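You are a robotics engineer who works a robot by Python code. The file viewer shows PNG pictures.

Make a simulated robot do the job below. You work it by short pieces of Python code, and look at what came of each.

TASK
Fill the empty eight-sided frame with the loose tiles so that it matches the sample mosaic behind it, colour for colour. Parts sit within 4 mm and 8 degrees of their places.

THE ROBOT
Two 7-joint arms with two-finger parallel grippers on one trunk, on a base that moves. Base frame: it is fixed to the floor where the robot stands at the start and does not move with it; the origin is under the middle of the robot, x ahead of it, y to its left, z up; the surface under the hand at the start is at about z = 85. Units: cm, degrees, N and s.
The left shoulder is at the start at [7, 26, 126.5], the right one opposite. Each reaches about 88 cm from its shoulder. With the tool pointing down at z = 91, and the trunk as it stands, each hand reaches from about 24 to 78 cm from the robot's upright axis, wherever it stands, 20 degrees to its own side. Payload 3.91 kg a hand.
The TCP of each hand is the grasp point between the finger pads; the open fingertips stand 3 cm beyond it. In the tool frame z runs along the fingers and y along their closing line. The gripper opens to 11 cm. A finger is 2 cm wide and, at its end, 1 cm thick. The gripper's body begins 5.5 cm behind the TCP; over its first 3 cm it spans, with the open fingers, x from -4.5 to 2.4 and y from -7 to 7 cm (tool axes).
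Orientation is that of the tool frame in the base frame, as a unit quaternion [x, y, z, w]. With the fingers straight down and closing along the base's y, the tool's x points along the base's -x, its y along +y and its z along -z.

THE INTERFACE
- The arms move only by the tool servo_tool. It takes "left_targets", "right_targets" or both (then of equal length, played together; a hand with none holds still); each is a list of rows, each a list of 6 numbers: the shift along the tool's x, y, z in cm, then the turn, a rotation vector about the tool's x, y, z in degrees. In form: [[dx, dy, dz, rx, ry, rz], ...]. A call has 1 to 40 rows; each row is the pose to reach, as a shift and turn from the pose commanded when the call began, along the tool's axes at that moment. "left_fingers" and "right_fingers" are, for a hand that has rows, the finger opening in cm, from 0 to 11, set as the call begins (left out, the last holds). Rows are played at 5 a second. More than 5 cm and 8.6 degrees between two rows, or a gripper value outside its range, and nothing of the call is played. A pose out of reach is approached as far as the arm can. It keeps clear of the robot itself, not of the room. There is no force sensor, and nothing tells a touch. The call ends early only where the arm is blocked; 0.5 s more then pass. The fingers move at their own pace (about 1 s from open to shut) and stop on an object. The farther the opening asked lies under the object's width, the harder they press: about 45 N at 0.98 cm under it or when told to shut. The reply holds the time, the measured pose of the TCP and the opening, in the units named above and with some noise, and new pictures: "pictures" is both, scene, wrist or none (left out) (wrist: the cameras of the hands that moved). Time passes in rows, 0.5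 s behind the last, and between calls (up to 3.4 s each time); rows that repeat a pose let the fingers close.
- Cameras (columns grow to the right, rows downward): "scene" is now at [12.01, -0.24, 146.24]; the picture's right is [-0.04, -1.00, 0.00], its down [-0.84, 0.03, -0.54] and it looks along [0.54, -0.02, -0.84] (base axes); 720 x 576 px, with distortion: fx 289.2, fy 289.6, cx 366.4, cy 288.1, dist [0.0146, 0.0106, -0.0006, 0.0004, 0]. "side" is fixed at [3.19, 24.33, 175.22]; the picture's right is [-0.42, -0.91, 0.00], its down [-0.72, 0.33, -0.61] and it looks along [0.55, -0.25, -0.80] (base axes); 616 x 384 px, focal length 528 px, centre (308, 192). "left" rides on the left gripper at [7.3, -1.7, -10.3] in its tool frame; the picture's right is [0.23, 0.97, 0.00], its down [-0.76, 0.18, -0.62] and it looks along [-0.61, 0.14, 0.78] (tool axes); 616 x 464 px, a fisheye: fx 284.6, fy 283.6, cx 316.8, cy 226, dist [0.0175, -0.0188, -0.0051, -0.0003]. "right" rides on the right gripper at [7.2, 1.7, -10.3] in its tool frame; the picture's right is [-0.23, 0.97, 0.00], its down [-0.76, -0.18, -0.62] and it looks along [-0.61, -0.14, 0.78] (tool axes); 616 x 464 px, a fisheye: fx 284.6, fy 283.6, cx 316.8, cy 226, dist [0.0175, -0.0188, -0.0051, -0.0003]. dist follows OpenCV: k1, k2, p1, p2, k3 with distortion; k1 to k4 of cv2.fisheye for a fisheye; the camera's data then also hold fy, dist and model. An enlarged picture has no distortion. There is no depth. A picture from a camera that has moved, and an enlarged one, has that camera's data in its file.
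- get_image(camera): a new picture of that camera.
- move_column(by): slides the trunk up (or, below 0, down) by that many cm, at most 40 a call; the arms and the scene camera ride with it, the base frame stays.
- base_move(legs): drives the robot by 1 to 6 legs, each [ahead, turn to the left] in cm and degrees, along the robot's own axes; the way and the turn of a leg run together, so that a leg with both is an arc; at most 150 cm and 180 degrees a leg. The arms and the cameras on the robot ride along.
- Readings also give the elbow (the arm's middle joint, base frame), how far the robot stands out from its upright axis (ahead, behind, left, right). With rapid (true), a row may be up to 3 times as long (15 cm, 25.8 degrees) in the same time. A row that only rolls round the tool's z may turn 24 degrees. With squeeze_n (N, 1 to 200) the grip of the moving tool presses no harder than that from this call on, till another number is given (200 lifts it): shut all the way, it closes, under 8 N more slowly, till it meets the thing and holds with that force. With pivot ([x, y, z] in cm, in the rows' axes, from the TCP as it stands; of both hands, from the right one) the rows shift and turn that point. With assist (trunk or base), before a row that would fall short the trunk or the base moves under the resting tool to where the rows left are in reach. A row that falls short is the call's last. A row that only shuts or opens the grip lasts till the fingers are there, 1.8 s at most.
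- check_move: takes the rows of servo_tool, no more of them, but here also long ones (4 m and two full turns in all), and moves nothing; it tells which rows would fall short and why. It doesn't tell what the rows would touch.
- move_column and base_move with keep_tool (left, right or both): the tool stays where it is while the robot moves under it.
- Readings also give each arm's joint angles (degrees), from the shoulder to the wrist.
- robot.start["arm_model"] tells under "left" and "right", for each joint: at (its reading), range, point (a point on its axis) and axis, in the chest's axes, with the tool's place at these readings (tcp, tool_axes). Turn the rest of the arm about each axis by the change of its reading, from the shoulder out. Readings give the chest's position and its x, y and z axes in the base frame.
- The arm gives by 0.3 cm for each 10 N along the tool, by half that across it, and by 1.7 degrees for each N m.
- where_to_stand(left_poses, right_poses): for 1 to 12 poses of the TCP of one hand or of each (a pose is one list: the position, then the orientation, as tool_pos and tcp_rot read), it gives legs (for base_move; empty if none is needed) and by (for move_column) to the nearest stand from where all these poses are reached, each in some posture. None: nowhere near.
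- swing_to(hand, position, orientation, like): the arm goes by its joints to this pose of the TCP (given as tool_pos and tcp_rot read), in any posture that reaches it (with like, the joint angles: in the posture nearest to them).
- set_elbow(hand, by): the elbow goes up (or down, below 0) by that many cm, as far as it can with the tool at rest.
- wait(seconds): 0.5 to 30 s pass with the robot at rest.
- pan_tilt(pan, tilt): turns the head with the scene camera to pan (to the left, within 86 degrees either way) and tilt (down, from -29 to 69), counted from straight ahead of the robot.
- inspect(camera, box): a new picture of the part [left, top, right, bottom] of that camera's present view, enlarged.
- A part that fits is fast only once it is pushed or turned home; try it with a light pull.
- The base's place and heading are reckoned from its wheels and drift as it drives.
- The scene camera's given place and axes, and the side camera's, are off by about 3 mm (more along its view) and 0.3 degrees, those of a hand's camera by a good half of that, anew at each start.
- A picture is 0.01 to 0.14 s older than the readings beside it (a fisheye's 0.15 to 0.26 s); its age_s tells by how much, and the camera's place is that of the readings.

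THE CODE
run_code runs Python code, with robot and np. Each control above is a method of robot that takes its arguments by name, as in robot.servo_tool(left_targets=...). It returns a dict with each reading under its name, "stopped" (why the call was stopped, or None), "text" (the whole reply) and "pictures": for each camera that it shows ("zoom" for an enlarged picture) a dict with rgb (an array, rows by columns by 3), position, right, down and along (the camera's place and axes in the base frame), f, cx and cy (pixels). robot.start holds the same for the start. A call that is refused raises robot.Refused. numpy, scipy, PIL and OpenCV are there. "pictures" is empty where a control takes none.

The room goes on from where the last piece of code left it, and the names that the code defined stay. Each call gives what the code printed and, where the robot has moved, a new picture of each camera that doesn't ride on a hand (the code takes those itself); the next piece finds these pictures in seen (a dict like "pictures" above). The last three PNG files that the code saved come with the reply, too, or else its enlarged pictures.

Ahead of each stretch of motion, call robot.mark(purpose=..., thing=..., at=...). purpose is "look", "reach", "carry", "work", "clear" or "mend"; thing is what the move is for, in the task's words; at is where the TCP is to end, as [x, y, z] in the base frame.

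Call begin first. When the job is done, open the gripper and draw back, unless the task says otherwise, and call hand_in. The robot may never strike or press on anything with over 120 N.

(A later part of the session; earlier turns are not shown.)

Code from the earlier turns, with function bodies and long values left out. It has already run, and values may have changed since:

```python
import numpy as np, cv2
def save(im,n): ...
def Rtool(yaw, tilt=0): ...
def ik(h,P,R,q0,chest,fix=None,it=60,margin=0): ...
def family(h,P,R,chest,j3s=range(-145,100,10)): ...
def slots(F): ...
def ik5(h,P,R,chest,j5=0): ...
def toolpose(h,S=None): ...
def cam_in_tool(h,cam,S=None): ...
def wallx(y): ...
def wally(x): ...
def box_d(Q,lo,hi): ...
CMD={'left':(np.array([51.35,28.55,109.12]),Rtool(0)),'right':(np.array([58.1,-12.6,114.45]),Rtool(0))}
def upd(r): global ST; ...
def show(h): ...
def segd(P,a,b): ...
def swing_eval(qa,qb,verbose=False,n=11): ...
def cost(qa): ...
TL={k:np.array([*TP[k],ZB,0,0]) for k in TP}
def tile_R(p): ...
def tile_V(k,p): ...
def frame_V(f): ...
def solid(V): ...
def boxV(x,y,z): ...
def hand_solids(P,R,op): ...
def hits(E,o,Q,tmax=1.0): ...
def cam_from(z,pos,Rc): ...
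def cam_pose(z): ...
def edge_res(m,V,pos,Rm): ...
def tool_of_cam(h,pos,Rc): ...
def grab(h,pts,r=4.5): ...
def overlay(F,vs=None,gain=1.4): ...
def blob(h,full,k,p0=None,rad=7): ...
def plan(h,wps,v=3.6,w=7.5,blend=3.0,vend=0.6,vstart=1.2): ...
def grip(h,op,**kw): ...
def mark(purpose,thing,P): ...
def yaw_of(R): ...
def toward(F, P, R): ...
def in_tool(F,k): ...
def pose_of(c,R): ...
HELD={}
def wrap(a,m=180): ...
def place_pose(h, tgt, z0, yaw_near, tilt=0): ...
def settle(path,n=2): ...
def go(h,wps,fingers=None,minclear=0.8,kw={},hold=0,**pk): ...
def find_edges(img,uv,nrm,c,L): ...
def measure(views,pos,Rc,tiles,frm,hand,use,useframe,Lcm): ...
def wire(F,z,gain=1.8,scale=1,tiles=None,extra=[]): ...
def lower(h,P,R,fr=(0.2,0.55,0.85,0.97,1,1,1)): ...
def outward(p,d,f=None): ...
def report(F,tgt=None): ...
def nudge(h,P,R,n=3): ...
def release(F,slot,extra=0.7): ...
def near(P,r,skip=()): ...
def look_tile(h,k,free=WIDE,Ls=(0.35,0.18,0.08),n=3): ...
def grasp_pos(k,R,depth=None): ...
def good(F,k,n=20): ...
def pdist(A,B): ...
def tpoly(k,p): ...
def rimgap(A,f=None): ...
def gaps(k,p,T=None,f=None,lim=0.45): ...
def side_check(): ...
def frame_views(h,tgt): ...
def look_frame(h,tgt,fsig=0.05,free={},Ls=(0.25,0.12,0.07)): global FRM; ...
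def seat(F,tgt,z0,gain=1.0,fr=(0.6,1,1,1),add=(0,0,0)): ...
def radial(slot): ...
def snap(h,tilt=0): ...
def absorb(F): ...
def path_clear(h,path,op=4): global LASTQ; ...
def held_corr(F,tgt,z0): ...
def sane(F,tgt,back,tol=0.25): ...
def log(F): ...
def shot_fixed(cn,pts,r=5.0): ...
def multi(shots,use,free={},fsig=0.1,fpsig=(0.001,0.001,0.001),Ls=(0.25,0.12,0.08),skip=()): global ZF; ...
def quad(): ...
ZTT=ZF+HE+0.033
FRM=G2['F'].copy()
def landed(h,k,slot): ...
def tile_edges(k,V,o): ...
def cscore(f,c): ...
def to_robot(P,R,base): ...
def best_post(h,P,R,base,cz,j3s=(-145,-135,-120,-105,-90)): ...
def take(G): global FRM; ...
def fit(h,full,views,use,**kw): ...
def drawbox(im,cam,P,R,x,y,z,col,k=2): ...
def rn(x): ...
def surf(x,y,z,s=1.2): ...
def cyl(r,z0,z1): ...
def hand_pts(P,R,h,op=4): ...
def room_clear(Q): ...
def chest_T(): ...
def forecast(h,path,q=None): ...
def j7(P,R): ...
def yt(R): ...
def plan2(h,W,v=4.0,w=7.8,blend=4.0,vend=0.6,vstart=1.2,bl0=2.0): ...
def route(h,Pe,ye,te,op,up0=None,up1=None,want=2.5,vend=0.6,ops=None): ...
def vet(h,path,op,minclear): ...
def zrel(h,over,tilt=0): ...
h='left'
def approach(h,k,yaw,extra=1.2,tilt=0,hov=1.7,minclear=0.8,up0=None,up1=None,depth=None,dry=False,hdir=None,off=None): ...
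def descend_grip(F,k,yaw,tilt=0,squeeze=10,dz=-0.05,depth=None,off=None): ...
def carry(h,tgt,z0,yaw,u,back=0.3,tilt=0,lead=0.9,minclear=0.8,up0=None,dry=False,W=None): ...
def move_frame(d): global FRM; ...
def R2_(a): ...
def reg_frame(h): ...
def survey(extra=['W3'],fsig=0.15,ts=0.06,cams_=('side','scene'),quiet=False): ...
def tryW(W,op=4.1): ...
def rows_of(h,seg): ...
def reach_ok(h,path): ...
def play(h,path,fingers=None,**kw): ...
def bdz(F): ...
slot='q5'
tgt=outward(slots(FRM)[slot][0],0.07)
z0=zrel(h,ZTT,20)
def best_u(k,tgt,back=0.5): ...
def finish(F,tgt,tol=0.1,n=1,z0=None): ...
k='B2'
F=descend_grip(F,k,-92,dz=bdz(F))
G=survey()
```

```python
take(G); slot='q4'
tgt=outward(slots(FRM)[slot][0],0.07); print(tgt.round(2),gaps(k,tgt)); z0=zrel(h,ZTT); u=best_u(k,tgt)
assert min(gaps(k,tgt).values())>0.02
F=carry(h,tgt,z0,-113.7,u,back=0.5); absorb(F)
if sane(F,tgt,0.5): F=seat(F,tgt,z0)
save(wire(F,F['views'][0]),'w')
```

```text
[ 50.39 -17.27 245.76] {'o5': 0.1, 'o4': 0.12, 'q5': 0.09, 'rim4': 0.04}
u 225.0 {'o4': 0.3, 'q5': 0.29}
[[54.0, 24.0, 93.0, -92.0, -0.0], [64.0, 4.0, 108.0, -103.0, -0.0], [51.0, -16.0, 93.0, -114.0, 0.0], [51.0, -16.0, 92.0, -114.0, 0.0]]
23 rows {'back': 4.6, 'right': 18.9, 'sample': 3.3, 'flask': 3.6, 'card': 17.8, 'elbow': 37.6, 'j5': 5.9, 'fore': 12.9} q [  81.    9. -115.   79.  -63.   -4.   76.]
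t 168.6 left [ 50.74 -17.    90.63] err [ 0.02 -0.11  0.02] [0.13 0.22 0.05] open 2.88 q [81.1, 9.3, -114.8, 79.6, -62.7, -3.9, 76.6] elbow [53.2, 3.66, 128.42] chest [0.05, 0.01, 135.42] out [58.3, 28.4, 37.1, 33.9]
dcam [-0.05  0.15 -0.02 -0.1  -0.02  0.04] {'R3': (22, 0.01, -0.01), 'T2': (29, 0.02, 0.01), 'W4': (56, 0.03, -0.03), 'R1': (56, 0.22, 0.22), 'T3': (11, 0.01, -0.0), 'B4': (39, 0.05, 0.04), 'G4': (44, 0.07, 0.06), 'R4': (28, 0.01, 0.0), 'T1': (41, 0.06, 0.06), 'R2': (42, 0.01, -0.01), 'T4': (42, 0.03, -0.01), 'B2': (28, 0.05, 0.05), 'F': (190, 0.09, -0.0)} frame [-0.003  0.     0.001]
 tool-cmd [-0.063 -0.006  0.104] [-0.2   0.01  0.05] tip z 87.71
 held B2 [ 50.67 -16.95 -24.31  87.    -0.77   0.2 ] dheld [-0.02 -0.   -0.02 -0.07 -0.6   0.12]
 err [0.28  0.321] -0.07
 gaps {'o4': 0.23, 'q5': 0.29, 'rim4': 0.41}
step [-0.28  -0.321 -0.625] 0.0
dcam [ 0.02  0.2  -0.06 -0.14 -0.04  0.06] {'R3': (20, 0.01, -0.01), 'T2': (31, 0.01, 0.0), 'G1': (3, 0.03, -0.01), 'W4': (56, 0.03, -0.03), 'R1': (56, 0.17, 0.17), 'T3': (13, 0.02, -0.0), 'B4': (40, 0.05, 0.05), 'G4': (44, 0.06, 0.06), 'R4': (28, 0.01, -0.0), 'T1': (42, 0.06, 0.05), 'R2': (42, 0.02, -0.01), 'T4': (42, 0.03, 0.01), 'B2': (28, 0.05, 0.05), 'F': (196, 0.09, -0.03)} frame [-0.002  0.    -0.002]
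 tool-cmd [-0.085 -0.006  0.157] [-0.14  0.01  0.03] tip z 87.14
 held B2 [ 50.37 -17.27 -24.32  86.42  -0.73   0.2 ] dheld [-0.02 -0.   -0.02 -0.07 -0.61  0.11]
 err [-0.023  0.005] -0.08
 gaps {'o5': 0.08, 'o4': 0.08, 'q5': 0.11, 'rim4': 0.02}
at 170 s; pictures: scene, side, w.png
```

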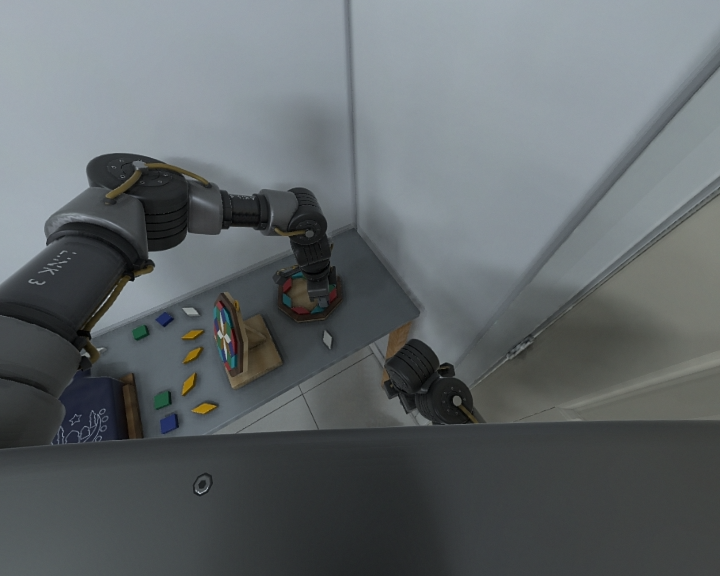

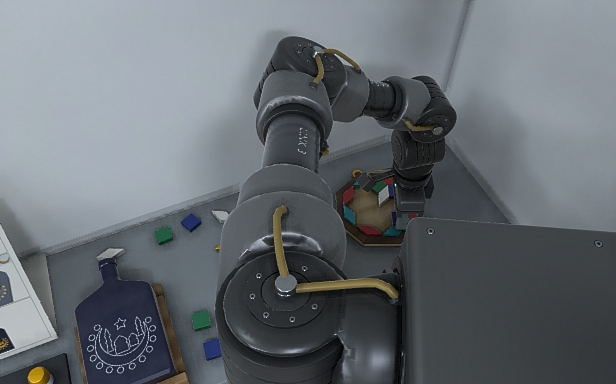

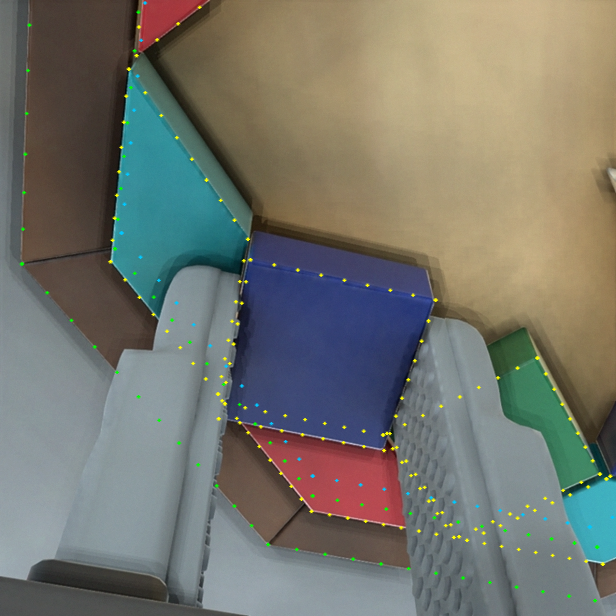

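```python
absorb(F); release(F,slot); F=landed(h,k,slot)
F2=look_frame(h,TL['R1'][:3],free={'R1':[.1,.1,1.5,.3,3,3]},Ls=(0.15,0.08)); print(F2['T']['R1'],F2['stat'])
save(wire(F2,F2['views'][0]),'w')
```

```text
landed B2 [0.06 0.07 0.34] (42, 0.04, -0.04) vs slot [-0.03  0.05] {'o5': 0.16, 'o4': 0.09, 'q5': 0.15, 'rim4': 0.09}
[  50.67627185  -10.52988974 -136.08869449   86.09500371   -1.33812964    1.21223681] {'R1': (56, 0.03, 0.01), 'T2': (44, 0.03, 0.02), 'T1': (42, 0.05, 0.04), 'B2': (42, 0.05, -0.04), 'R2': (42, 0.01, -0.0), 'R3': (8, 0.0, -0.0), 'W4': (30, 0.02, -0.02), 'G1': (3, 0.31, -0.31), 'G4': (30, 0.07, 0.03), 'F': (138, 0.1, -0.03)}
at 170 s; pictures: scene, side, w.png
```

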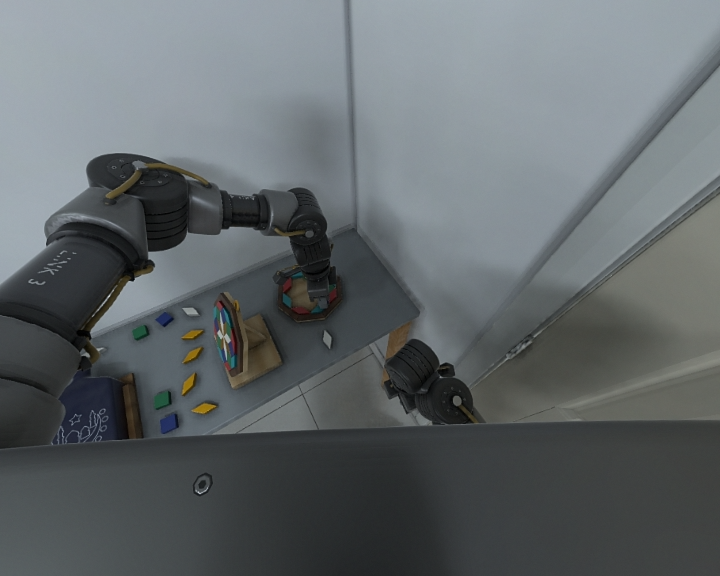

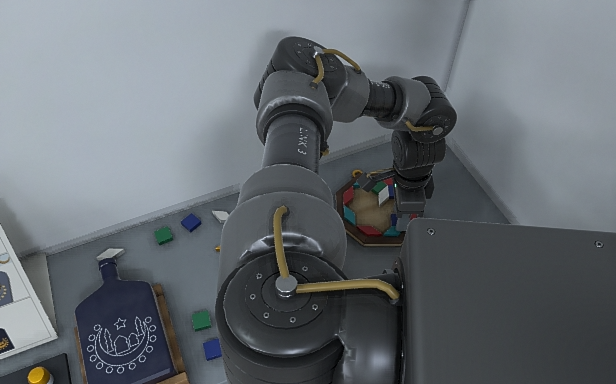

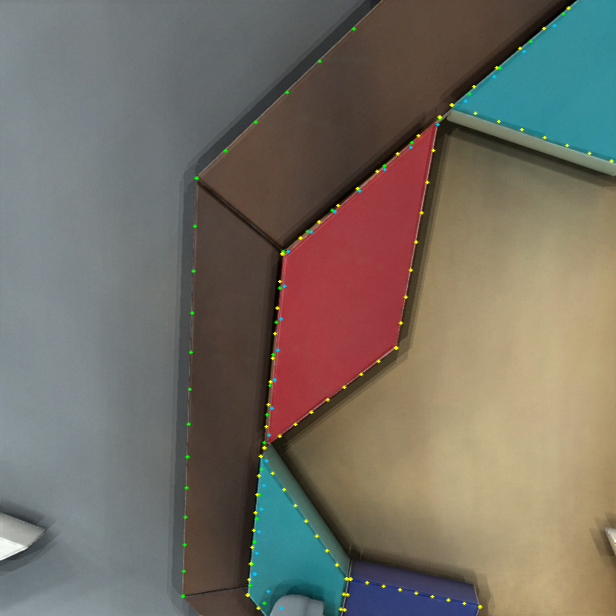

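```python
def pick(k_,yaw,tilt=0,**kw):
    global k,F,G
    k=k_; F=approach(h,k,yaw,tilt=tilt,**kw)
    assert good(F,k) and np.abs((F['T'][k]-TL[k])[:2]).max()<0.4
    F=descend_grip(F,k,yaw,tilt=tilt,dz=bdz(F),depth=kw.get('depth'),off=kw.get('off')); snap(h,tilt)
    G=survey()
    save(robot.get_image(camera='left')['pictures']['left']['rgb'],'w')
pick('B3',-96)
```

```text
[[50.0, -17.0, 97.0, -114.0, 0.0], [56.0, 4.0, 112.0, -106.0, 0.0], [41.0, 25.0, 93.0, -96.0, 0.0], [41.0, 25.0, 90.0, -96.0, 0.0]]
23 rows {'back': 12.2, 'right': 18.5, 'sample': 2.7, 'flask': 3.3, 'card': 23.4, 'elbow': 37.5, 'j5': 13.5, 'fore': 13.7} q [  71.   76. -123.  131.  -49.  -35.   67.]
t 174.8 left [40.83 25.57 90.17] err [-0.04  0.19 -0.09] [ 0.    0.   -0.16] open 4.05 q [69.0, 76.1, -121.4, 131.0, -49.1, -35.4, 66.3] elbow [45.79, 45.26, 129.84] chest [0.12, 0.08, 135.49] out [34.0, 28.4, 69.6, 33.9]
dcam [-0.04  0.22 -0.2   0.04  0.02  0.03] {'B3': (42, 0.02, 0.01), 'G3': (49, 0.04, 0.01), 'Y4': (22, 0.04, 0.04)} frame [0. 0. 0.]
 tool-cmd [-0.047  0.201 -0.02 ] [-0.07 -0.19 -0.26] tip z 87.24
 tile moved [ 0.02 -0.02 -0.16]
t 177.2 left [40.85 25.12 88.66] err [-0.09 -0.05  0.08] [-0.07 -0.19  0.05] open 2.86 q [66.3, 74.2, -121.4, 128.4, -45.9, -36.0, 65.1] elbow [46.57, 44.72, 128.65] chest [0.11, 0.08, 135.49] out [34.0, 28.4, 69.3, 33.9]
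dcam [ 0.07  0.3  -0.18  0.07 -0.03  0.02] {'B3': (28, 0.03, 0.03), 'G3': (54, 0.09, -0.02), 'Y4': (10, 0.0, 0.0), 'Y3': (1, 0.02, 0.02)} frame [0. 0. 0.]
 tool-cmd [-0.052  0.151  0.05 ] [-0.1  -0.4  -0.03] tip z 85.63
 in hand [0.042 0.003 3.216] [89.86 -0.23 -0.04] depth 0.38
frame moved [0.001 0.    0.002] now [ 55.25 -15.43  -1.74] cams [ 0.   -0.    0.   -0.   -0.    0.   -0.1  -0.09  0.01 -0.02 -0.01 -0.13] F (298, 0.08, -0.0)
  o5 R3 (69, 0.03, 0.0) [-0.1  -0.05] -0.3 {'o6': 0.21, 'o4': 0.17, 'q5': 0.11, 'q4': 0.17, 'rim4': -0.03, 'rim5': -0.01}
  o6 T3 (57, 0.03, 0.01) [-0.02 -0.08] 0.1 {'o5': 0.21, 'o7': 0.19, 'q6': 0.06, 'q5': 0.12, 'rim5': -0.01, 'rim6': 0.01}
  o7 R4 (56, 0.02, -0.0) [ 0.04 -0.06] -0.1 {'o6': 0.19, 'o0': 0.18, 'q6': 0.12, 'q7': 0.12, 's7': 0.19, 'rim6': 0.01, 'rim7': 0.02}
  o0 T4 (87, 0.04, 0.01) [ 0.05 -0.02] 0.1 {'o7': 0.18, 'q7': 0.1, 'o1': 0.29, 'rim0': 0.05, 'rim7': 0.03}
  q6 B4 (84, 0.06, 0.04) [-0.03 -0.09] 0.4 {'o6': 0.06, 'o7': 0.12, 'q7': 0.19, 's7': 0.05, 'q5': 0.17, 'rim6': 0.03}
  q7 G4 (86, 0.07, 0.07) [ 0.02 -0.02] 0.4 {'o7': 0.12, 'o0': 0.1, 'q6': 0.19, 's7': 0.17, 'rim7': 0.08}
  s7 W4 (112, 0.04, -0.03) [-0.04 -0.12] -0.0 {'o7': 0.19, 'q6': 0.05, 'q7': 0.17}
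  o1 R2 (96, 0.04, 0.01) [-0.08  0.09] -0.1 {'o0': 0.29, 'o2': 0.09, 'rim0': 0.13, 'rim1': 0.03}
  o2 T1 (62, 0.07, 0.0) [0.01 0.09] -0.3 {'o1': 0.09, 'o3': 0.23, 'rim1': -0.0, 'rim2': -0.01}
  o4 T2 (56, 0.03, -0.0) [-0.09 -0.  ] 0.1 {'o5': 0.17, 'o3': 0.2, 'q4': 0.07, 'rim3': -0.0, 'rim4': -0.0}
  o3 R1 (56, 0.09, -0.01) [-0.05  0.02] 0.8 {'o2': 0.23, 'o4': 0.2, 'rim2': 0.02, 'rim3': 0.02}
  q5 G1 (80, 0.04, 0.03) [-0.06 -0.06] 0.1 {'o5': 0.11, 'o6': 0.12, 'q6': 0.17, 'q4': 0.22, 'rim5': 0.02}
  q4 B2 (60, 0.08, 0.02) [-0.07  0.06] 0.6 {'o5': 0.17, 'o4': 0.07, 'q5': 0.22, 'rim4': 0.06}
at 177 s; pictures: scene, side, w.png
```

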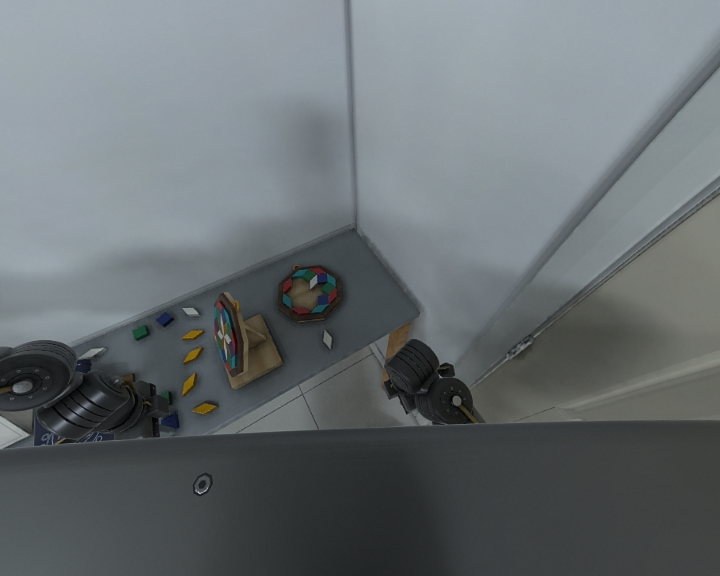

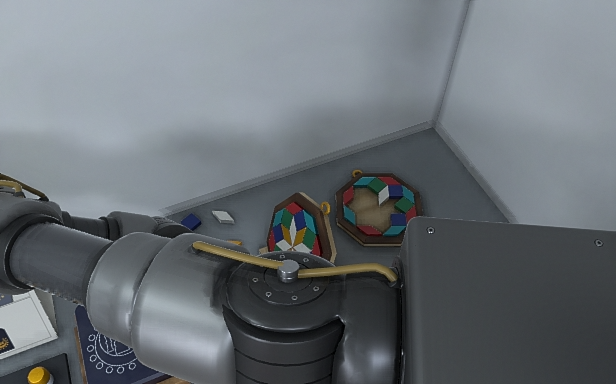

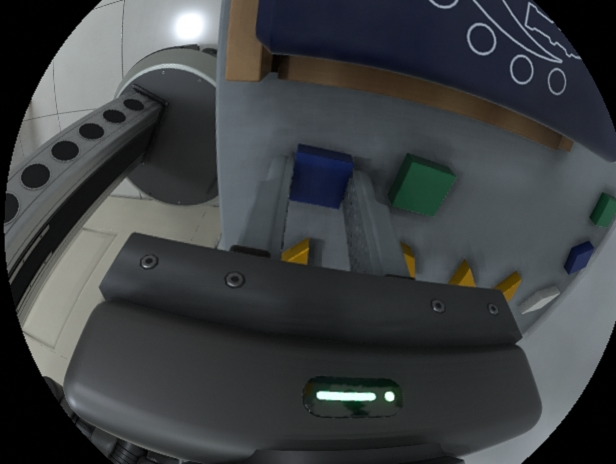

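```python
def put(slot_,yaw,d=0.07,tilt=0,back=0.5,shift=(0,0),**kw):
    global slot,tgt,z0,F,u
    take(G); slot=slot_
    tgt=outward(slots(FRM)[slot][0],d); tgt[:2]+=shift; print(tgt.round(2),gaps(k,tgt)); z0=zrel(h,ZTT,tilt); u=best_u(k,tgt,back)
    assert min(gaps(k,tgt).values())>0.02
    F=carry(h,tgt,z0,yaw,u,back=back,tilt=tilt,**kw); absorb(F)
    if sane(F,tgt,back): F=seat(F,tgt,z0)
    else: print('NOT SANE')
    save(wire(F,F['views'][0]),'w')
put('q0',-113.7,0.06)
```

```text
[ 60.09 -13.59  65.76] {'o0': 0.09, 'q7': 0.16, 'o1': 0.09, 'rim0': 0.05}
u 0.0 {'q7': 0.3, 'o1': 0.29}
[[41.0, 25.0, 93.0, -96.0, -0.0], [61.0, 4.0, 112.0, -107.0, -0.0], [59.0, -14.0, 93.0, -114.0, 0.0], [59.0, -14.0, 92.0, -114.0, 0.0]]
25 rows {'back': 6.9, 'right': 22.3, 'sample': 3.6, 'flask': 2.1, 'card': 23.4, 'elbow': 40.6, 'j5': 8.2, 'fore': 13.3} q [  80.   14. -113.   66.  -63.    1.   60.]
t 182.3 left [ 59.54 -13.57  90.62] err [-0.01  0.05  0.01] [ 0.19 -0.29  0.05] open 2.86 q [83.2, 13.1, -120.1, 68.4, -58.2, 4.7, 63.9] elbow [53.89, 6.24, 129.46] chest [0.1, -0.04, 135.28] out [64.2, 28.4, 40.3, 33.9]
dcam [ 0.01  0.2   0.01 -0.14  0.15  0.  ] {'R2': (28, 0.03, 0.01), 'G4': (22, 0.03, 0.01), 'W4': (18, 0.04, -0.04), 'T1': (42, 0.05, 0.05), 'B4': (1, 0.09, -0.09), 'R1': (55, 0.07, 0.04), 'B2': (1, 0.12, 0.12), 'T2': (22, 0.06, -0.02), 'B3': (28, 0.02, 0.01), 'F': (107, 0.11, 0.03)} frame [-0.001 -0.001  0.004]
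 tool-cmd [-0.006  0.069  0.065] [-0.09 -0.13 -0.05] tip z 87.67
 held B3 [ 59.57 -13.55 -24.33  86.9   -0.37  -0.05] dheld [-0.02 -0.01 -0.01 -0.04 -0.28  0.04]
 err [-0.518  0.045] -0.09
 gaps {'q7': 0.33, 'o1': 0.26}
step [ 0.518 -0.045 -0.572] 0.0
dcam [ 0.09  0.1  -0.01 -0.1   0.18 -0.03] {'R2': (28, 0.03, 0.01), 'G4': (27, 0.02, 0.02), 'W4': (1, 0.08, -0.08), 'T1': (42, 0.04, 0.03), 'R1': (55, 0.06, 0.05), 'B2': (12, 0.07, 0.07), 'T2': (22, 0.04, -0.01), 'B3': (14, 0.01, 0.01), 'F': (81, 0.11, 0.07)} frame [-0.001 -0.001  0.006]
 tool-cmd [-0.026  0.041  0.041] [-0.07 -0.06 -0.11] tip z 87.08
 held B3 [ 60.07 -13.63 -24.36  86.3   -0.15  -0.04] dheld [-0.04 -0.   -0.01 -0.02 -0.08  0.01]
 err [-0.022 -0.04 ] -0.13
 gaps {'o0': 0.09, 'q7': 0.1, 'o1': 0.13, 'rim0': 0.08}
at 183 s; pictures: scene, side, w.png
```

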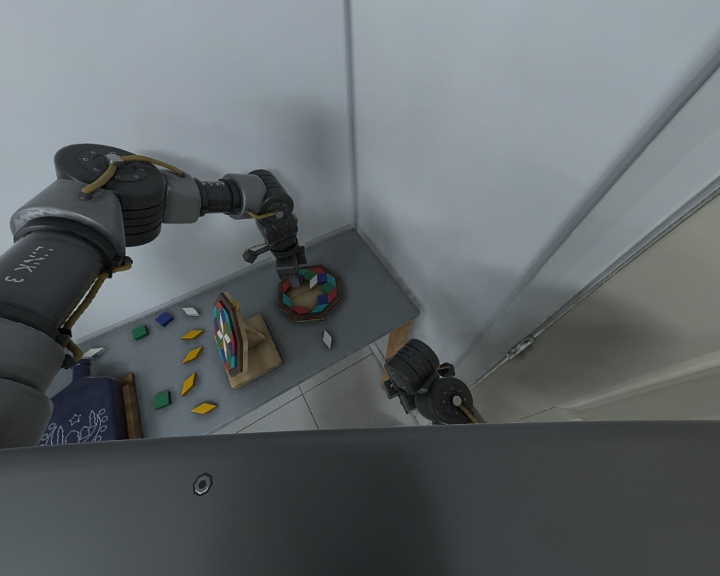

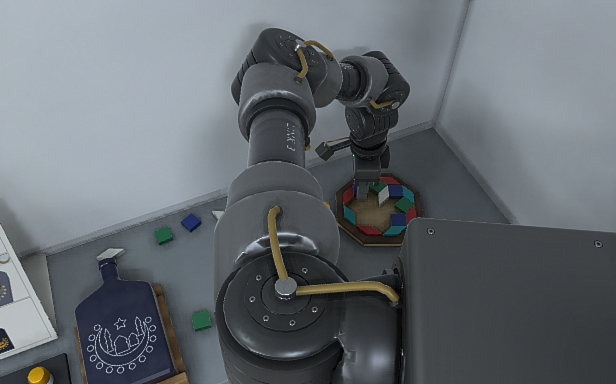

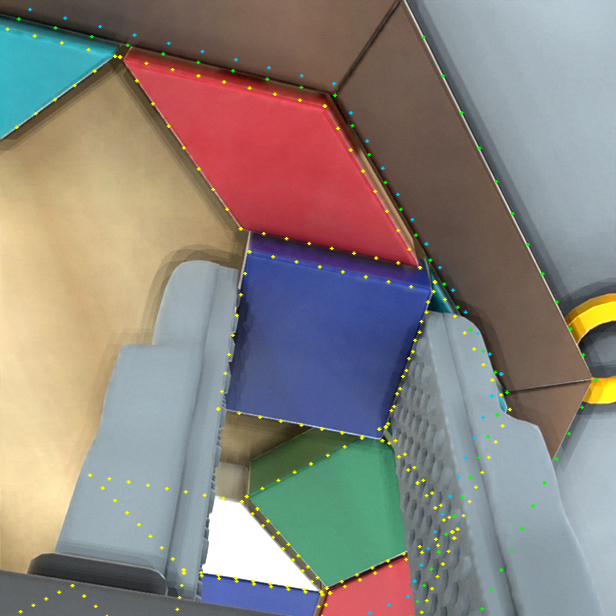

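```python
absorb(F); release(F,slot); F=landed(h,k,slot)
assert np.linalg.norm(TL[k][:2]-slots(FRM)[slot][0][:2])<0.2
for t_ in (0,5):
    try: approach(h,'G2',2,tilt=t_,dry=True)
    except AssertionError as e: print('FAIL',str(e)[:200])
    print(room_clear(hand_pts(grasp_pos('G2',Rtool(2,t_)),Rtool(2,t_),h,4.1)))
save(wire(F,F['views'][0]),'w')
```

```text
landed B3 [-0.1   0.08 -0.15] (28, 0.01, -0.0) vs slot [-0.06  0.06] {'o0': 0.2, 'q7': 0.17, 'o1': 0.08, 'rim0': 0.14}
[[60.0, -14.0, 93.0, -114.0, 0.0], [63.0, 4.0, 100.0, -63.0, 0.0], [67.0, 27.0, 93.0, 2.0, 0.0], [67.0, 27.0, 90.0, 2.0, 0.0]]
22 rows {'back': 1.6, 'right': 22.3, 'sample': 2.7, 'flask': 6.4, 'card': 17.0, 'elbow': 40.0, 'j5': 1.4, 'fore': 14.4} q [  76.   64. -110.   78.  -57.    1.  137.]
{'back': 1.6, 'right': 62.5, 'sample': 15.2, 'flask': 6.1, 'card': 17.0}
[[60.0, -14.0, 93.0, -114.0, 0.0], [63.0, 4.0, 100.0, -63.0, 2.0], [67.0, 27.0, 93.0, 2.0, 5.0], [67.0, 27.0, 90.0, 2.0, 5.0]]
22 rows {'back': 3.0, 'right': 22.3, 'sample': 2.7, 'flask': 6.4, 'card': 17.0, 'elbow': 40.0, 'j5': 3.3, 'fore': 14.4} q [  76.   67. -110.   84.  -53.   -6.  139.]
{'back': 3.0, 'right': 62.4, 'sample': 14.7, 'flask': 5.4, 'card': 17.0}
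at 184 s; pictures: scene, side, w.png
```

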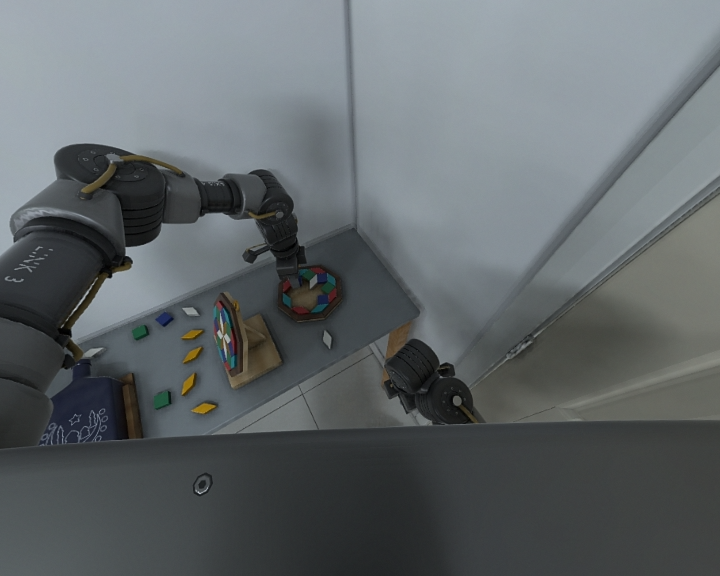

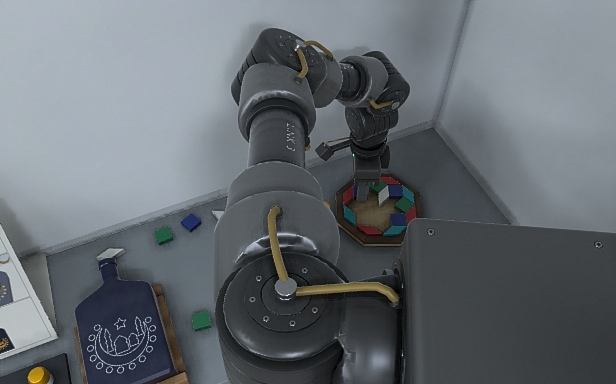

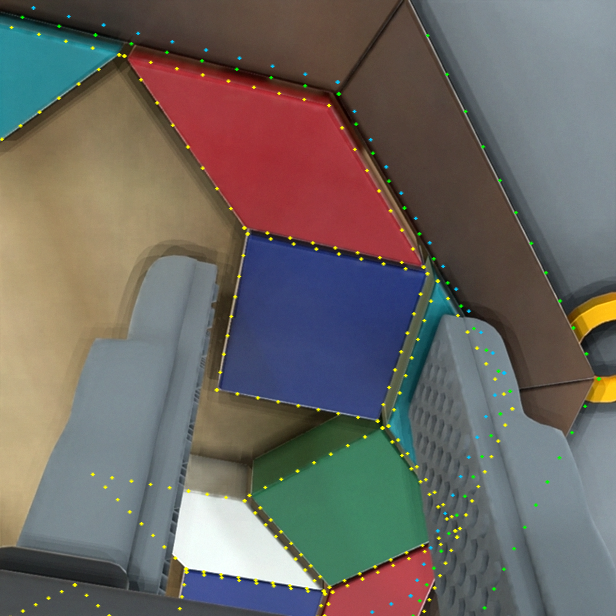

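```python
for s_,ys in (('q1',(-68.7,-158.7)),('q3',(-68.7,-158.7)),('q2',(-23.7,-113.7))):
    for y in ys:
        for t_ in (0,4,6):
            R=Rtool(y,t_); P=np.r_[slots(FRM)[s_][0][:2],87.1]-R.apply([0,0,3]); print(s_,y,t_,room_clear(hand_pts(P,R,h,3.6)))
for t_ in (0,4,6): print('B1',t_,room_clear(hand_pts(grasp_pos('B1',Rtool(23.7,t_)),Rtool(23.7,t_),h,4.1)))
```

```text
q1 -68.7 0 {'back': 9.9, 'right': 25.1, 'sample': 2.8, 'flask': 34.1, 'card': 52.0}
q1 -68.7 4 {'back': 10.2, 'right': 26.1, 'sample': 1.8, 'flask': 33.1, 'card': 51.2}
q1 -68.7 6 {'back': 10.3, 'right': 26.4, 'sample': 1.2, 'flask': 32.6, 'card': 50.8}
q1 -158.7 0 {'back': 7.2, 'right': 24.1, 'sample': 6.2, 'flask': 35.5, 'card': 53.8}
q1 -158.7 4 {'back': 6.2, 'right': 24.3, 'sample': 6.3, 'flask': 35.3, 'card': 53.4}
q1 -158.7 6 {'back': 5.8, 'right': 24.5, 'sample': 6.3, 'flask': 35.2, 'card': 53.2}
q3 -68.7 0 {'back': 16.7, 'right': 22.4, 'sample': 4.3, 'flask': 36.5, 'card': 55.7}
q3 -68.7 4 {'back': 16.9, 'right': 23.4, 'sample': 3.5, 'flask': 35.5, 'card': 54.9}
q3 -68.7 6 {'back': 17.0, 'right': 23.7, 'sample': 3.2, 'flask': 35.0, 'card': 54.5}
q3 -158.7 0 {'back': 14.0, 'right': 21.4, 'sample': 7.3, 'flask': 38.0, 'card': 56.5}
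q3 -158.7 4 {'back': 13.0, 'right': 21.7, 'sample': 7.2, 'flask': 37.8, 'card': 56.1}
q3 -158.7 6 {'back': 12.5, 'right': 21.8, 'sample': 7.2, 'flask': 37.7, 'card': 55.9}
q2 -23.7 0 {'back': 14.8, 'right': 24.2, 'sample': 5.4, 'flask': 35.4, 'card': 54.4}
q2 -23.7 4 {'back': 15.8, 'right': 24.4, 'sample': 5.0, 'flask': 35.1, 'card': 54.2}
q2 -23.7 6 {'back': 16.2, 'right': 24.5, 'sample': 4.8, 'flask': 35.0, 'card': 54.1}
q2 -113.7 0 {'back': 13.8, 'right': 25.2, 'sample': 1.6, 'flask': 32.8, 'card': 50.7}
q2 -113.7 4 {'back': 13.5, 'right': 26.1, 'sample': 0.8, 'flask': 31.9, 'card': 49.8}
q2 -113.7 6 {'back': 13.3, 'right': 26.5, 'sample': 0.4, 'flask': 31.4, 'card': 49.3}
B1 0 {'back': 0.8, 'right': 55.3, 'sample': 8.0, 'flask': 8.1, 'card': 22.7}
B1 4 {'back': 1.8, 'right': 54.9, 'sample': 7.2, 'flask': 8.0, 'card': 22.9}
B1 6 {'back': 2.1, 'right': 54.7, 'sample': 6.8, 'flask': 7.9, 'card': 23.1}
at 184 s; pictures: none, as the robot has not moved
```

```python
pick('G2',2,tilt=4)
```

```text
[[60.0, -14.0, 93.0, -114.0, 0.0], [63.0, 4.0, 100.0, -63.0, 2.0], [67.0, 27.0, 93.0, 2.0, 4.0], [67.0, 27.0, 90.0, 2.0, 4.0]]
22 rows {'back': 2.9, 'right': 22.3, 'sample': 2.7, 'flask': 6.4, 'card': 17.0, 'elbow': 40.0, 'j5': 2.9, 'fore': 14.4} q [  76.   66. -110.   83.  -54.   -5.  139.]
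t 188.3 left [66.93 27.24 90.33] err [-0.13  0.18  0.01] [-0.29 -0.13 -0.18] open 4.07 q [74.5, 66.3, -108.8, 82.4, -53.6, -4.8, 138.0] elbow [50.42, 39.5, 129.91] chest [0.03, -0.01, 135.6] out [49.4, 28.4, 66.4, 33.9]
dcam [ 0.01  0.09 -0.08 -0.02  0.01  0.1 ] {'G2': (42, 0.02, 0.01), 'B1': (54, 0.07, 0.0), 'W1': (56, 0.02, 0.0), 'W2': (56, 0.01, 0.0)} frame [0. 0. 0.]
 tool-cmd [-0.067  0.081 -0.042] [-0.18 -0.09 -0.15] tip z 87.28
 tile moved [-0.02 -0.05  0.08]
t 190.9 left [67.09 27.05 88.82] err [-0.02  0.13  0.17] [0.08 0.13 0.27] open 2.89 q [74.3, 64.4, -111.7, 80.5, -51.3, -4.2, 139.1] elbow [50.91, 38.84, 129.3] chest [0.01, 0.06, 135.53] out [49.6, 28.4, 65.9, 33.9]
dcam [-0.03  0.14 -0.01  0.02  0.    0.07] {'G2': (28, 0.02, 0.01), 'B1': (56, 0.08, -0.0), 'W1': (42, 0.02, 0.0), 'W2': (56, 0.02, 0.01)} frame [0. 0. 0.]
 tool-cmd [-0.071  0.058  0.079] [0.32 0.1  0.24] tip z 85.73
 in hand [0.008 0.022 3.324] [ 0.45 -0.52 -0.21] depth 0.34
frame moved [ 0.02  -0.009 -0.081] now [ 55.27 -15.44  -1.82] cams [ 0.   -0.   -0.    0.   -0.    0.   -0.1  -0.06 -0.02 -0.04 -0.01 -0.14] F (297, 0.08, -0.02)
  o5 R3 (69, 0.04, 0.0) [-0.1  -0.04] -0.2 {'o6': 0.21, 'o4': 0.17, 'q5': 0.12, 'q4': 0.17, 'rim4': -0.03, 'rim5': -0.01}
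  o6 T3 (57, 0.03, 0.01) [-0.02 -0.08] 0.1 {'o5': 0.21, 'o7': 0.18, 'q6': 0.07, 'q5': 0.12, 'rim5': -0.0, 'rim6': 0.01}
  o7 R4 (56, 0.02, -0.0) [ 0.04 -0.05] -0.0 {'o6': 0.18, 'o0': 0.16, 'q6': 0.11, 'q7': 0.1, 's7': 0.18, 'rim6': 0.02, 'rim7': 0.02}
  o0 T4 (60, 0.05, 0.01) [ 0.05 -0.04] -0.0 {'o7': 0.16, 'q7': 0.09, 'o1': 0.29, 'q0': 0.19, 'rim0': 0.05, 'rim7': 0.02}
  q6 B4 (84, 0.1, 0.08) [-0.01 -0.09] 0.3 {'o6': 0.07, 'o7': 0.11, 'q7': 0.19, 's7': 0.05, 'q5': 0.17, 'rim6': 0.02}
  q7 G4 (86, 0.03, 0.01) [ 0.04 -0.03] 0.3 {'o7': 0.1, 'o0': 0.09, 'q6': 0.19, 's7': 0.18, 'q0': 0.21, 'rim7': 0.06}
  s7 W4 (112, 0.03, -0.03) [-0.03 -0.12] 0.0 {'o7': 0.18, 'q6': 0.05, 'q7': 0.18}
  o1 R2 (84, 0.09, 0.09) [-0.07  0.07] -0.1 {'o0': 0.29, 'o2': 0.12, 'q0': 0.08, 'rim0': 0.12, 'rim1': 0.04}
  o2 T1 (61, 0.05, 0.01) [-0.    0.09] -0.3 {'o1': 0.12, 'o3': 0.22, 'rim1': 0.0, 'rim2': -0.01}
  o4 T2 (56, 0.03, -0.0) [-0.1  0. ] 0.2 {'o5': 0.17, 'o3': 0.21, 'q4': 0.08, 'rim3': -0.01, 'rim4': -0.01}
  o3 R1 (56, 0.11, -0.01) [-0.06  0.03] 1.0 {'o2': 0.22, 'o4': 0.21, 'rim2': -0.0, 'rim3': 0.01}
  q5 G1 (80, 0.04, 0.04) [-0.06 -0.06] -0.1 {'o5': 0.12, 'o6': 0.12, 'q6': 0.17, 'q4': 0.22, 'rim5': 0.03}
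  q4 B2 (58, 0.06, 0.03) [-0.06  0.06] 0.6 {'o5': 0.17, 'o4': 0.08, 'q5': 0.22, 'rim4': 0.07}
  q0 B3 (86, 0.09, 0.09) [-0.03  0.06] -0.2 {'o0': 0.19, 'q7': 0.21, 'o1': 0.08, 'rim0': 0.11}
at 191 s; pictures: scene, side, w.png
```

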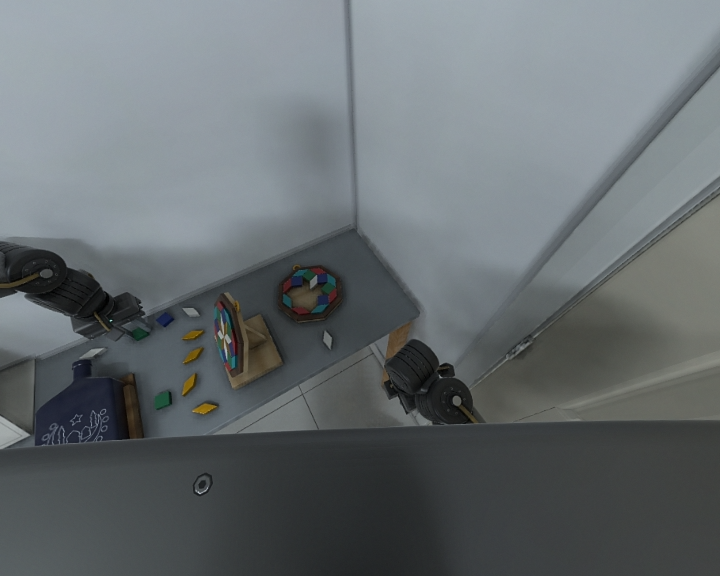

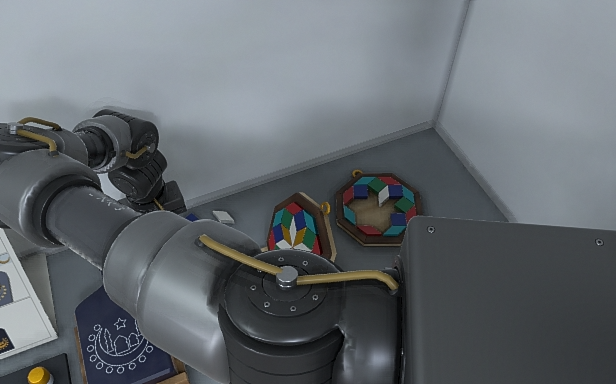

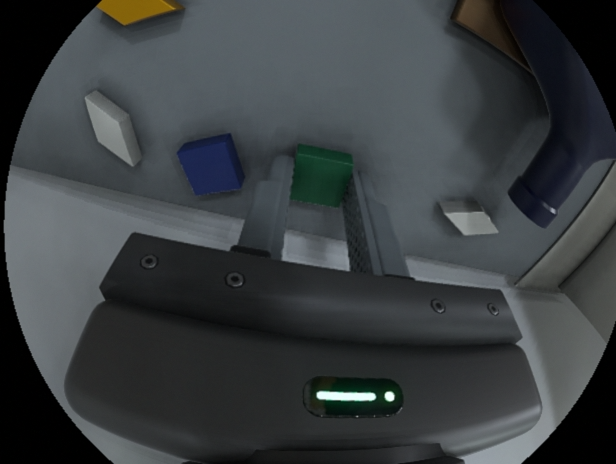

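```python
put('q3',-68.7,0.06,tilt=4)
```

```text
[ 50.55 -13.31 200.68] {'o4': 0.13, 'o3': 0.05, 'q4': 0.1, 'rim3': 0.05}
u 172.5 {'o3': 0.29, 'q4': 0.23}
[[67.0, 27.0, 93.0, 2.0, 4.0], [64.0, 4.0, 100.0, -36.0, 4.0], [52.0, -13.0, 102.0, -69.0, 4.0], [52.0, -13.0, 92.0, -69.0, 4.0]]
23 rows {'back': 2.8, 'right': 23.3, 'sample': 3.1, 'flask': 6.1, 'card': 17.1, 'elbow': 43.2, 'j5': 2.9, 'fore': 10.4} q [  79.   18. -111.   90.  -62.  -12.  121.]
t 195.6 left [ 50.91 -13.01  90.73] err [-0.03  0.16  0.06] [-0.25  0.28  0.23] open 2.89 q [79.3, 18.5, -111.5, 90.4, -61.4, -12.2, 121.2] elbow [54.78, 9.39, 127.44] chest [-0.07, 0.04, 135.49] out [56.5, 28.4, 42.8, 33.9]
dcam [-0.06  0.08 -0.09 -0.02 -0.13  0.15] {'R1': (28, 0.06, 0.04), 'T2': (8, 0.02, -0.02), 'B2': (8, 0.05, 0.01), 'T1': (28, 0.01, -0.0), 'G1': (14, 0.02, 0.02), 'W4': (1, 0.06, -0.06), 'B3': (41, 0.05, 0.05), 'B4': (9, 0.03, 0.03), 'R2': (40, 0.02, 0.01), 'T4': (7, 0.02, -0.02), 'G2': (28, 0.04, -0.0), 'F': (105, 0.06, -0.0)} frame [-0.    -0.001 -0.004]
 tool-cmd [-0.087  0.103  0.152] [-0.33 -0.02  0.21] tip z 87.82
 held G2 [ 50.95 -13.3  -68.85  86.94  -0.51   0.06] dheld [-0.01 -0.01  0.    0.12 -0.14 -0.27]
 err [0.405 0.009] 0.47
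 gaps {'o3': 0.2, 'q4': 0.27, 'rim3': 0.41}
step [-0.404 -0.009 -0.653] -0.17
dcam [-0.09  0.12 -0.12 -0.06 -0.03  0.17] {'R1': (28, 0.07, -0.01), 'T2': (1, 0.05, -0.05), 'B2': (12, 0.03, 0.01), 'T1': (28, 0.0, -0.0), 'G1': (10, 0.03, 0.02), 'B3': (48, 0.06, 0.06), 'B4': (2, 0.14, 0.14), 'R2': (40, 0.01, 0.0), 'T4': (9, 0.01, -0.01), 'G2': (14, 0.11, -0.04), 'F': (100, 0.05, -0.02)} frame [ 0.    -0.001 -0.003]
 tool-cmd [-0.139  0.004  0.17 ] [ 0.09 -0.22 -0.12] tip z 87.19
 held G2 [ 50.51 -13.41 -69.43  86.31  -0.09  -0.17] dheld [-0.04 -0.01 -0.    0.09 -0.15 -0.19]
 err [-0.033 -0.102] -0.11
 gaps {'o4': 0.07, 'o3': 0.17, 'q4': -0.01, 'rim3': 0.06}
at 197 s; pictures: scene, side, w.png
```

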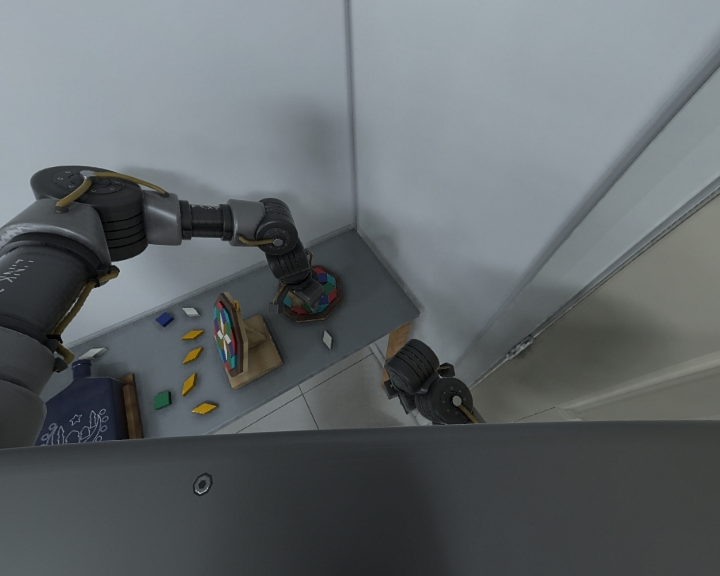

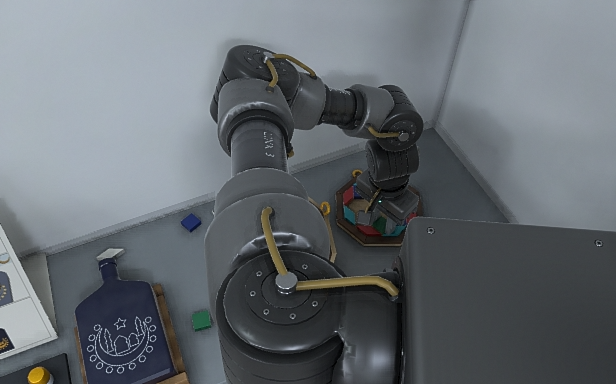

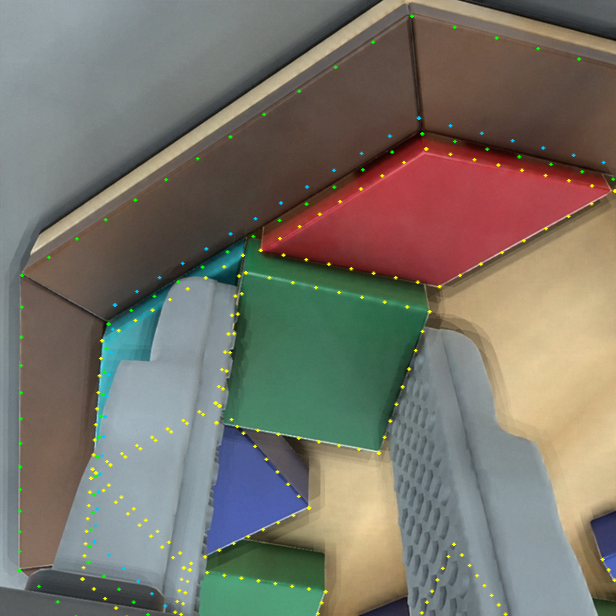

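```python
absorb(F); F=seat(F,tgt+np.r_[0,0.01,0],F['T'][k][3],fr=(1,1,1))
save(wire(F,F['views'][0]),'w')
```

```text
step [0.033 0.112 0.   ] 0.0
dcam [-0.11  0.09 -0.04  0.02 -0.1   0.18] {'R1': (28, 0.04, -0.0), 'B2': (11, 0.02, 0.02), 'T1': (28, 0.01, -0.01), 'G1': (10, 0.04, 0.01), 'B3': (43, 0.06, 0.05), 'B4': (3, 0.04, 0.04), 'R2': (40, 0.01, 0.0), 'T4': (10, 0.01, -0.01), 'G2': (14, 0.09, 0.01), 'F': (100, 0.04, -0.02)} frame [ 0.    -0.001 -0.006]
 tool-cmd [-0.093 -0.028  0.176] [ 0.01 -0.22 -0.11] tip z 87.19
 held G2 [ 50.6  -13.33 -69.45  86.32  -0.12  -0.15] dheld [-0.04 -0.   -0.01  0.1  -0.1  -0.15]
 err [ 0.055 -0.035] -0.13
 gaps {'o4': 0.17, 'o3': 0.13, 'q4': 0.1, 'rim3': 0.11}
at 197 s; pictures: scene, side, w.png
```

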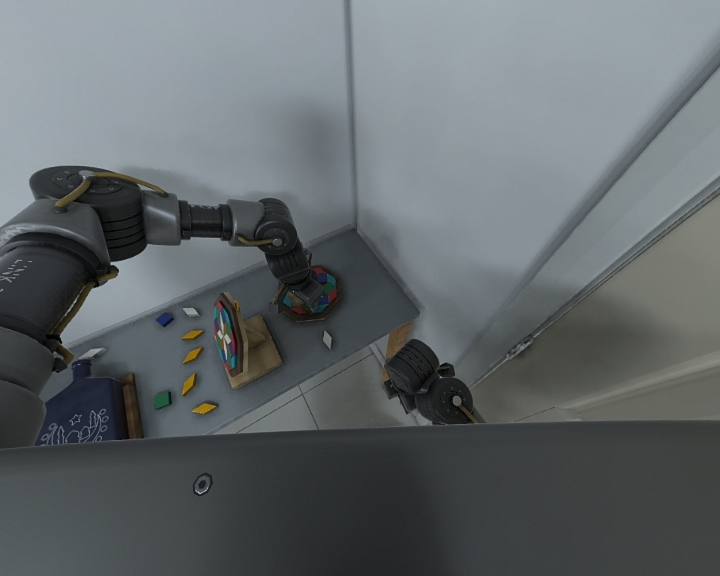

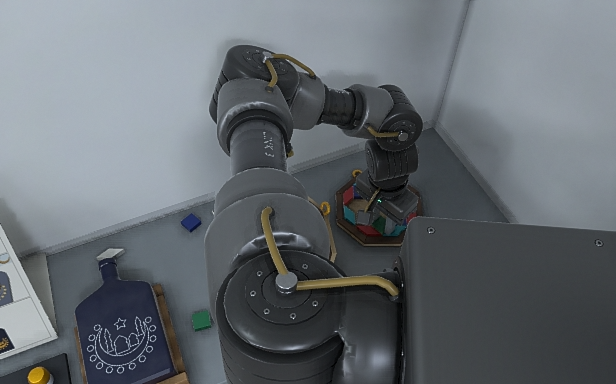

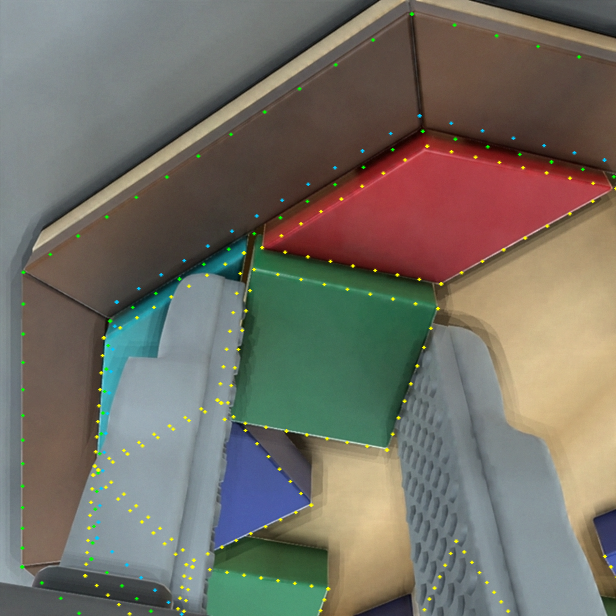

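```python
absorb(F); release(F,slot); F=landed(h,k,slot)
save(wire(F,F['views'][0]),'w')
```

```text
landed G2 [-0.05  0.03  1.34] (28, 0.05, -0.0) vs slot [-0.05  0.03] {'o4': 0.12, 'o3': 0.08, 'q4': 0.12, 'rim3': 0.05}
at 198 s; pictures: scene, side, w.png
```

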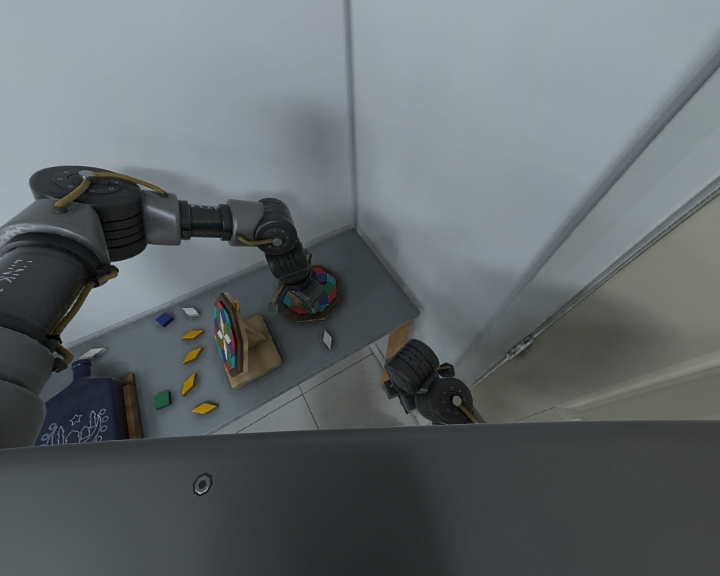

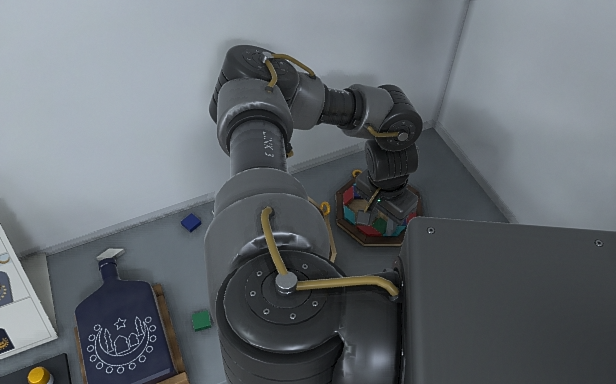

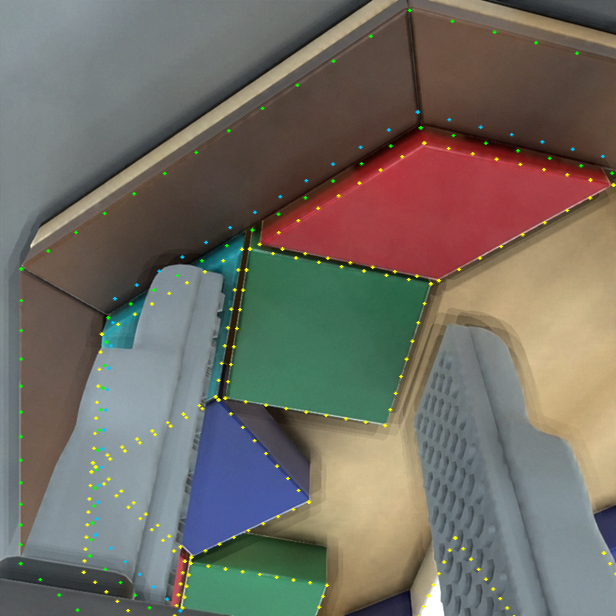

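```python
for t_ in (5,8):
    try: approach(h,'B1',23.7,tilt=t_,dry=True)
    except AssertionError as e: print('FAIL',str(e)[:300])
    R=Rtool(23.7,t_); P=grasp_pos('B1',R); print(room_clear(hand_pts(P,R,h,4.1)), forecast(h,[(P,R)],LASTQ)[0][0].round())
print(TL['B1'])
```

```text
[[51.0, -13.0, 97.0, -70.0, 4.0], [61.0, 4.0, 108.0, -24.0, 4.0], [68.0, 21.0, 93.0, 24.0, 5.0], [68.0, 21.0, 90.0, 24.0, 5.0]]
21 rows {'back': 2.0, 'right': 23.5, 'sample': 2.6, 'flask': 8.8, 'card': 22.9, 'elbow': 43.3, 'j5': 2.0, 'fore': 11.0} q [  76.   58. -109.   82.  -57.   -8.  167.]
{'back': 2.0, 'right': 54.8, 'sample': 7.0, 'flask': 8.0, 'card': 23.0} [  74.   57. -110.   80.  -55.   -8.  166.]
[[51.0, -13.0, 97.0, -70.0, 4.0], [61.0, 4.0, 108.0, -24.0, 6.0], [68.0, 21.0, 93.0, 24.0, 8.0], [68.0, 21.0, 90.0, 24.0, 8.0]]
21 rows {'back': 2.5, 'right': 23.5, 'sample': 2.6, 'flask': 8.7, 'card': 23.1, 'elbow': 43.3, 'j5': 2.9, 'fore': 11.0} q [  76.   59. -110.   85.  -57.  -12.  169.]
{'back': 2.5, 'right': 54.4, 'sample': 6.4, 'flask': 7.9, 'card': 23.2} [  74.   58. -110.   82.  -54.  -12.  168.]
[68.02116165 21.12614487 23.69850843 84.84        0.          0.        ]
at 198 s; pictures: scene, side
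```

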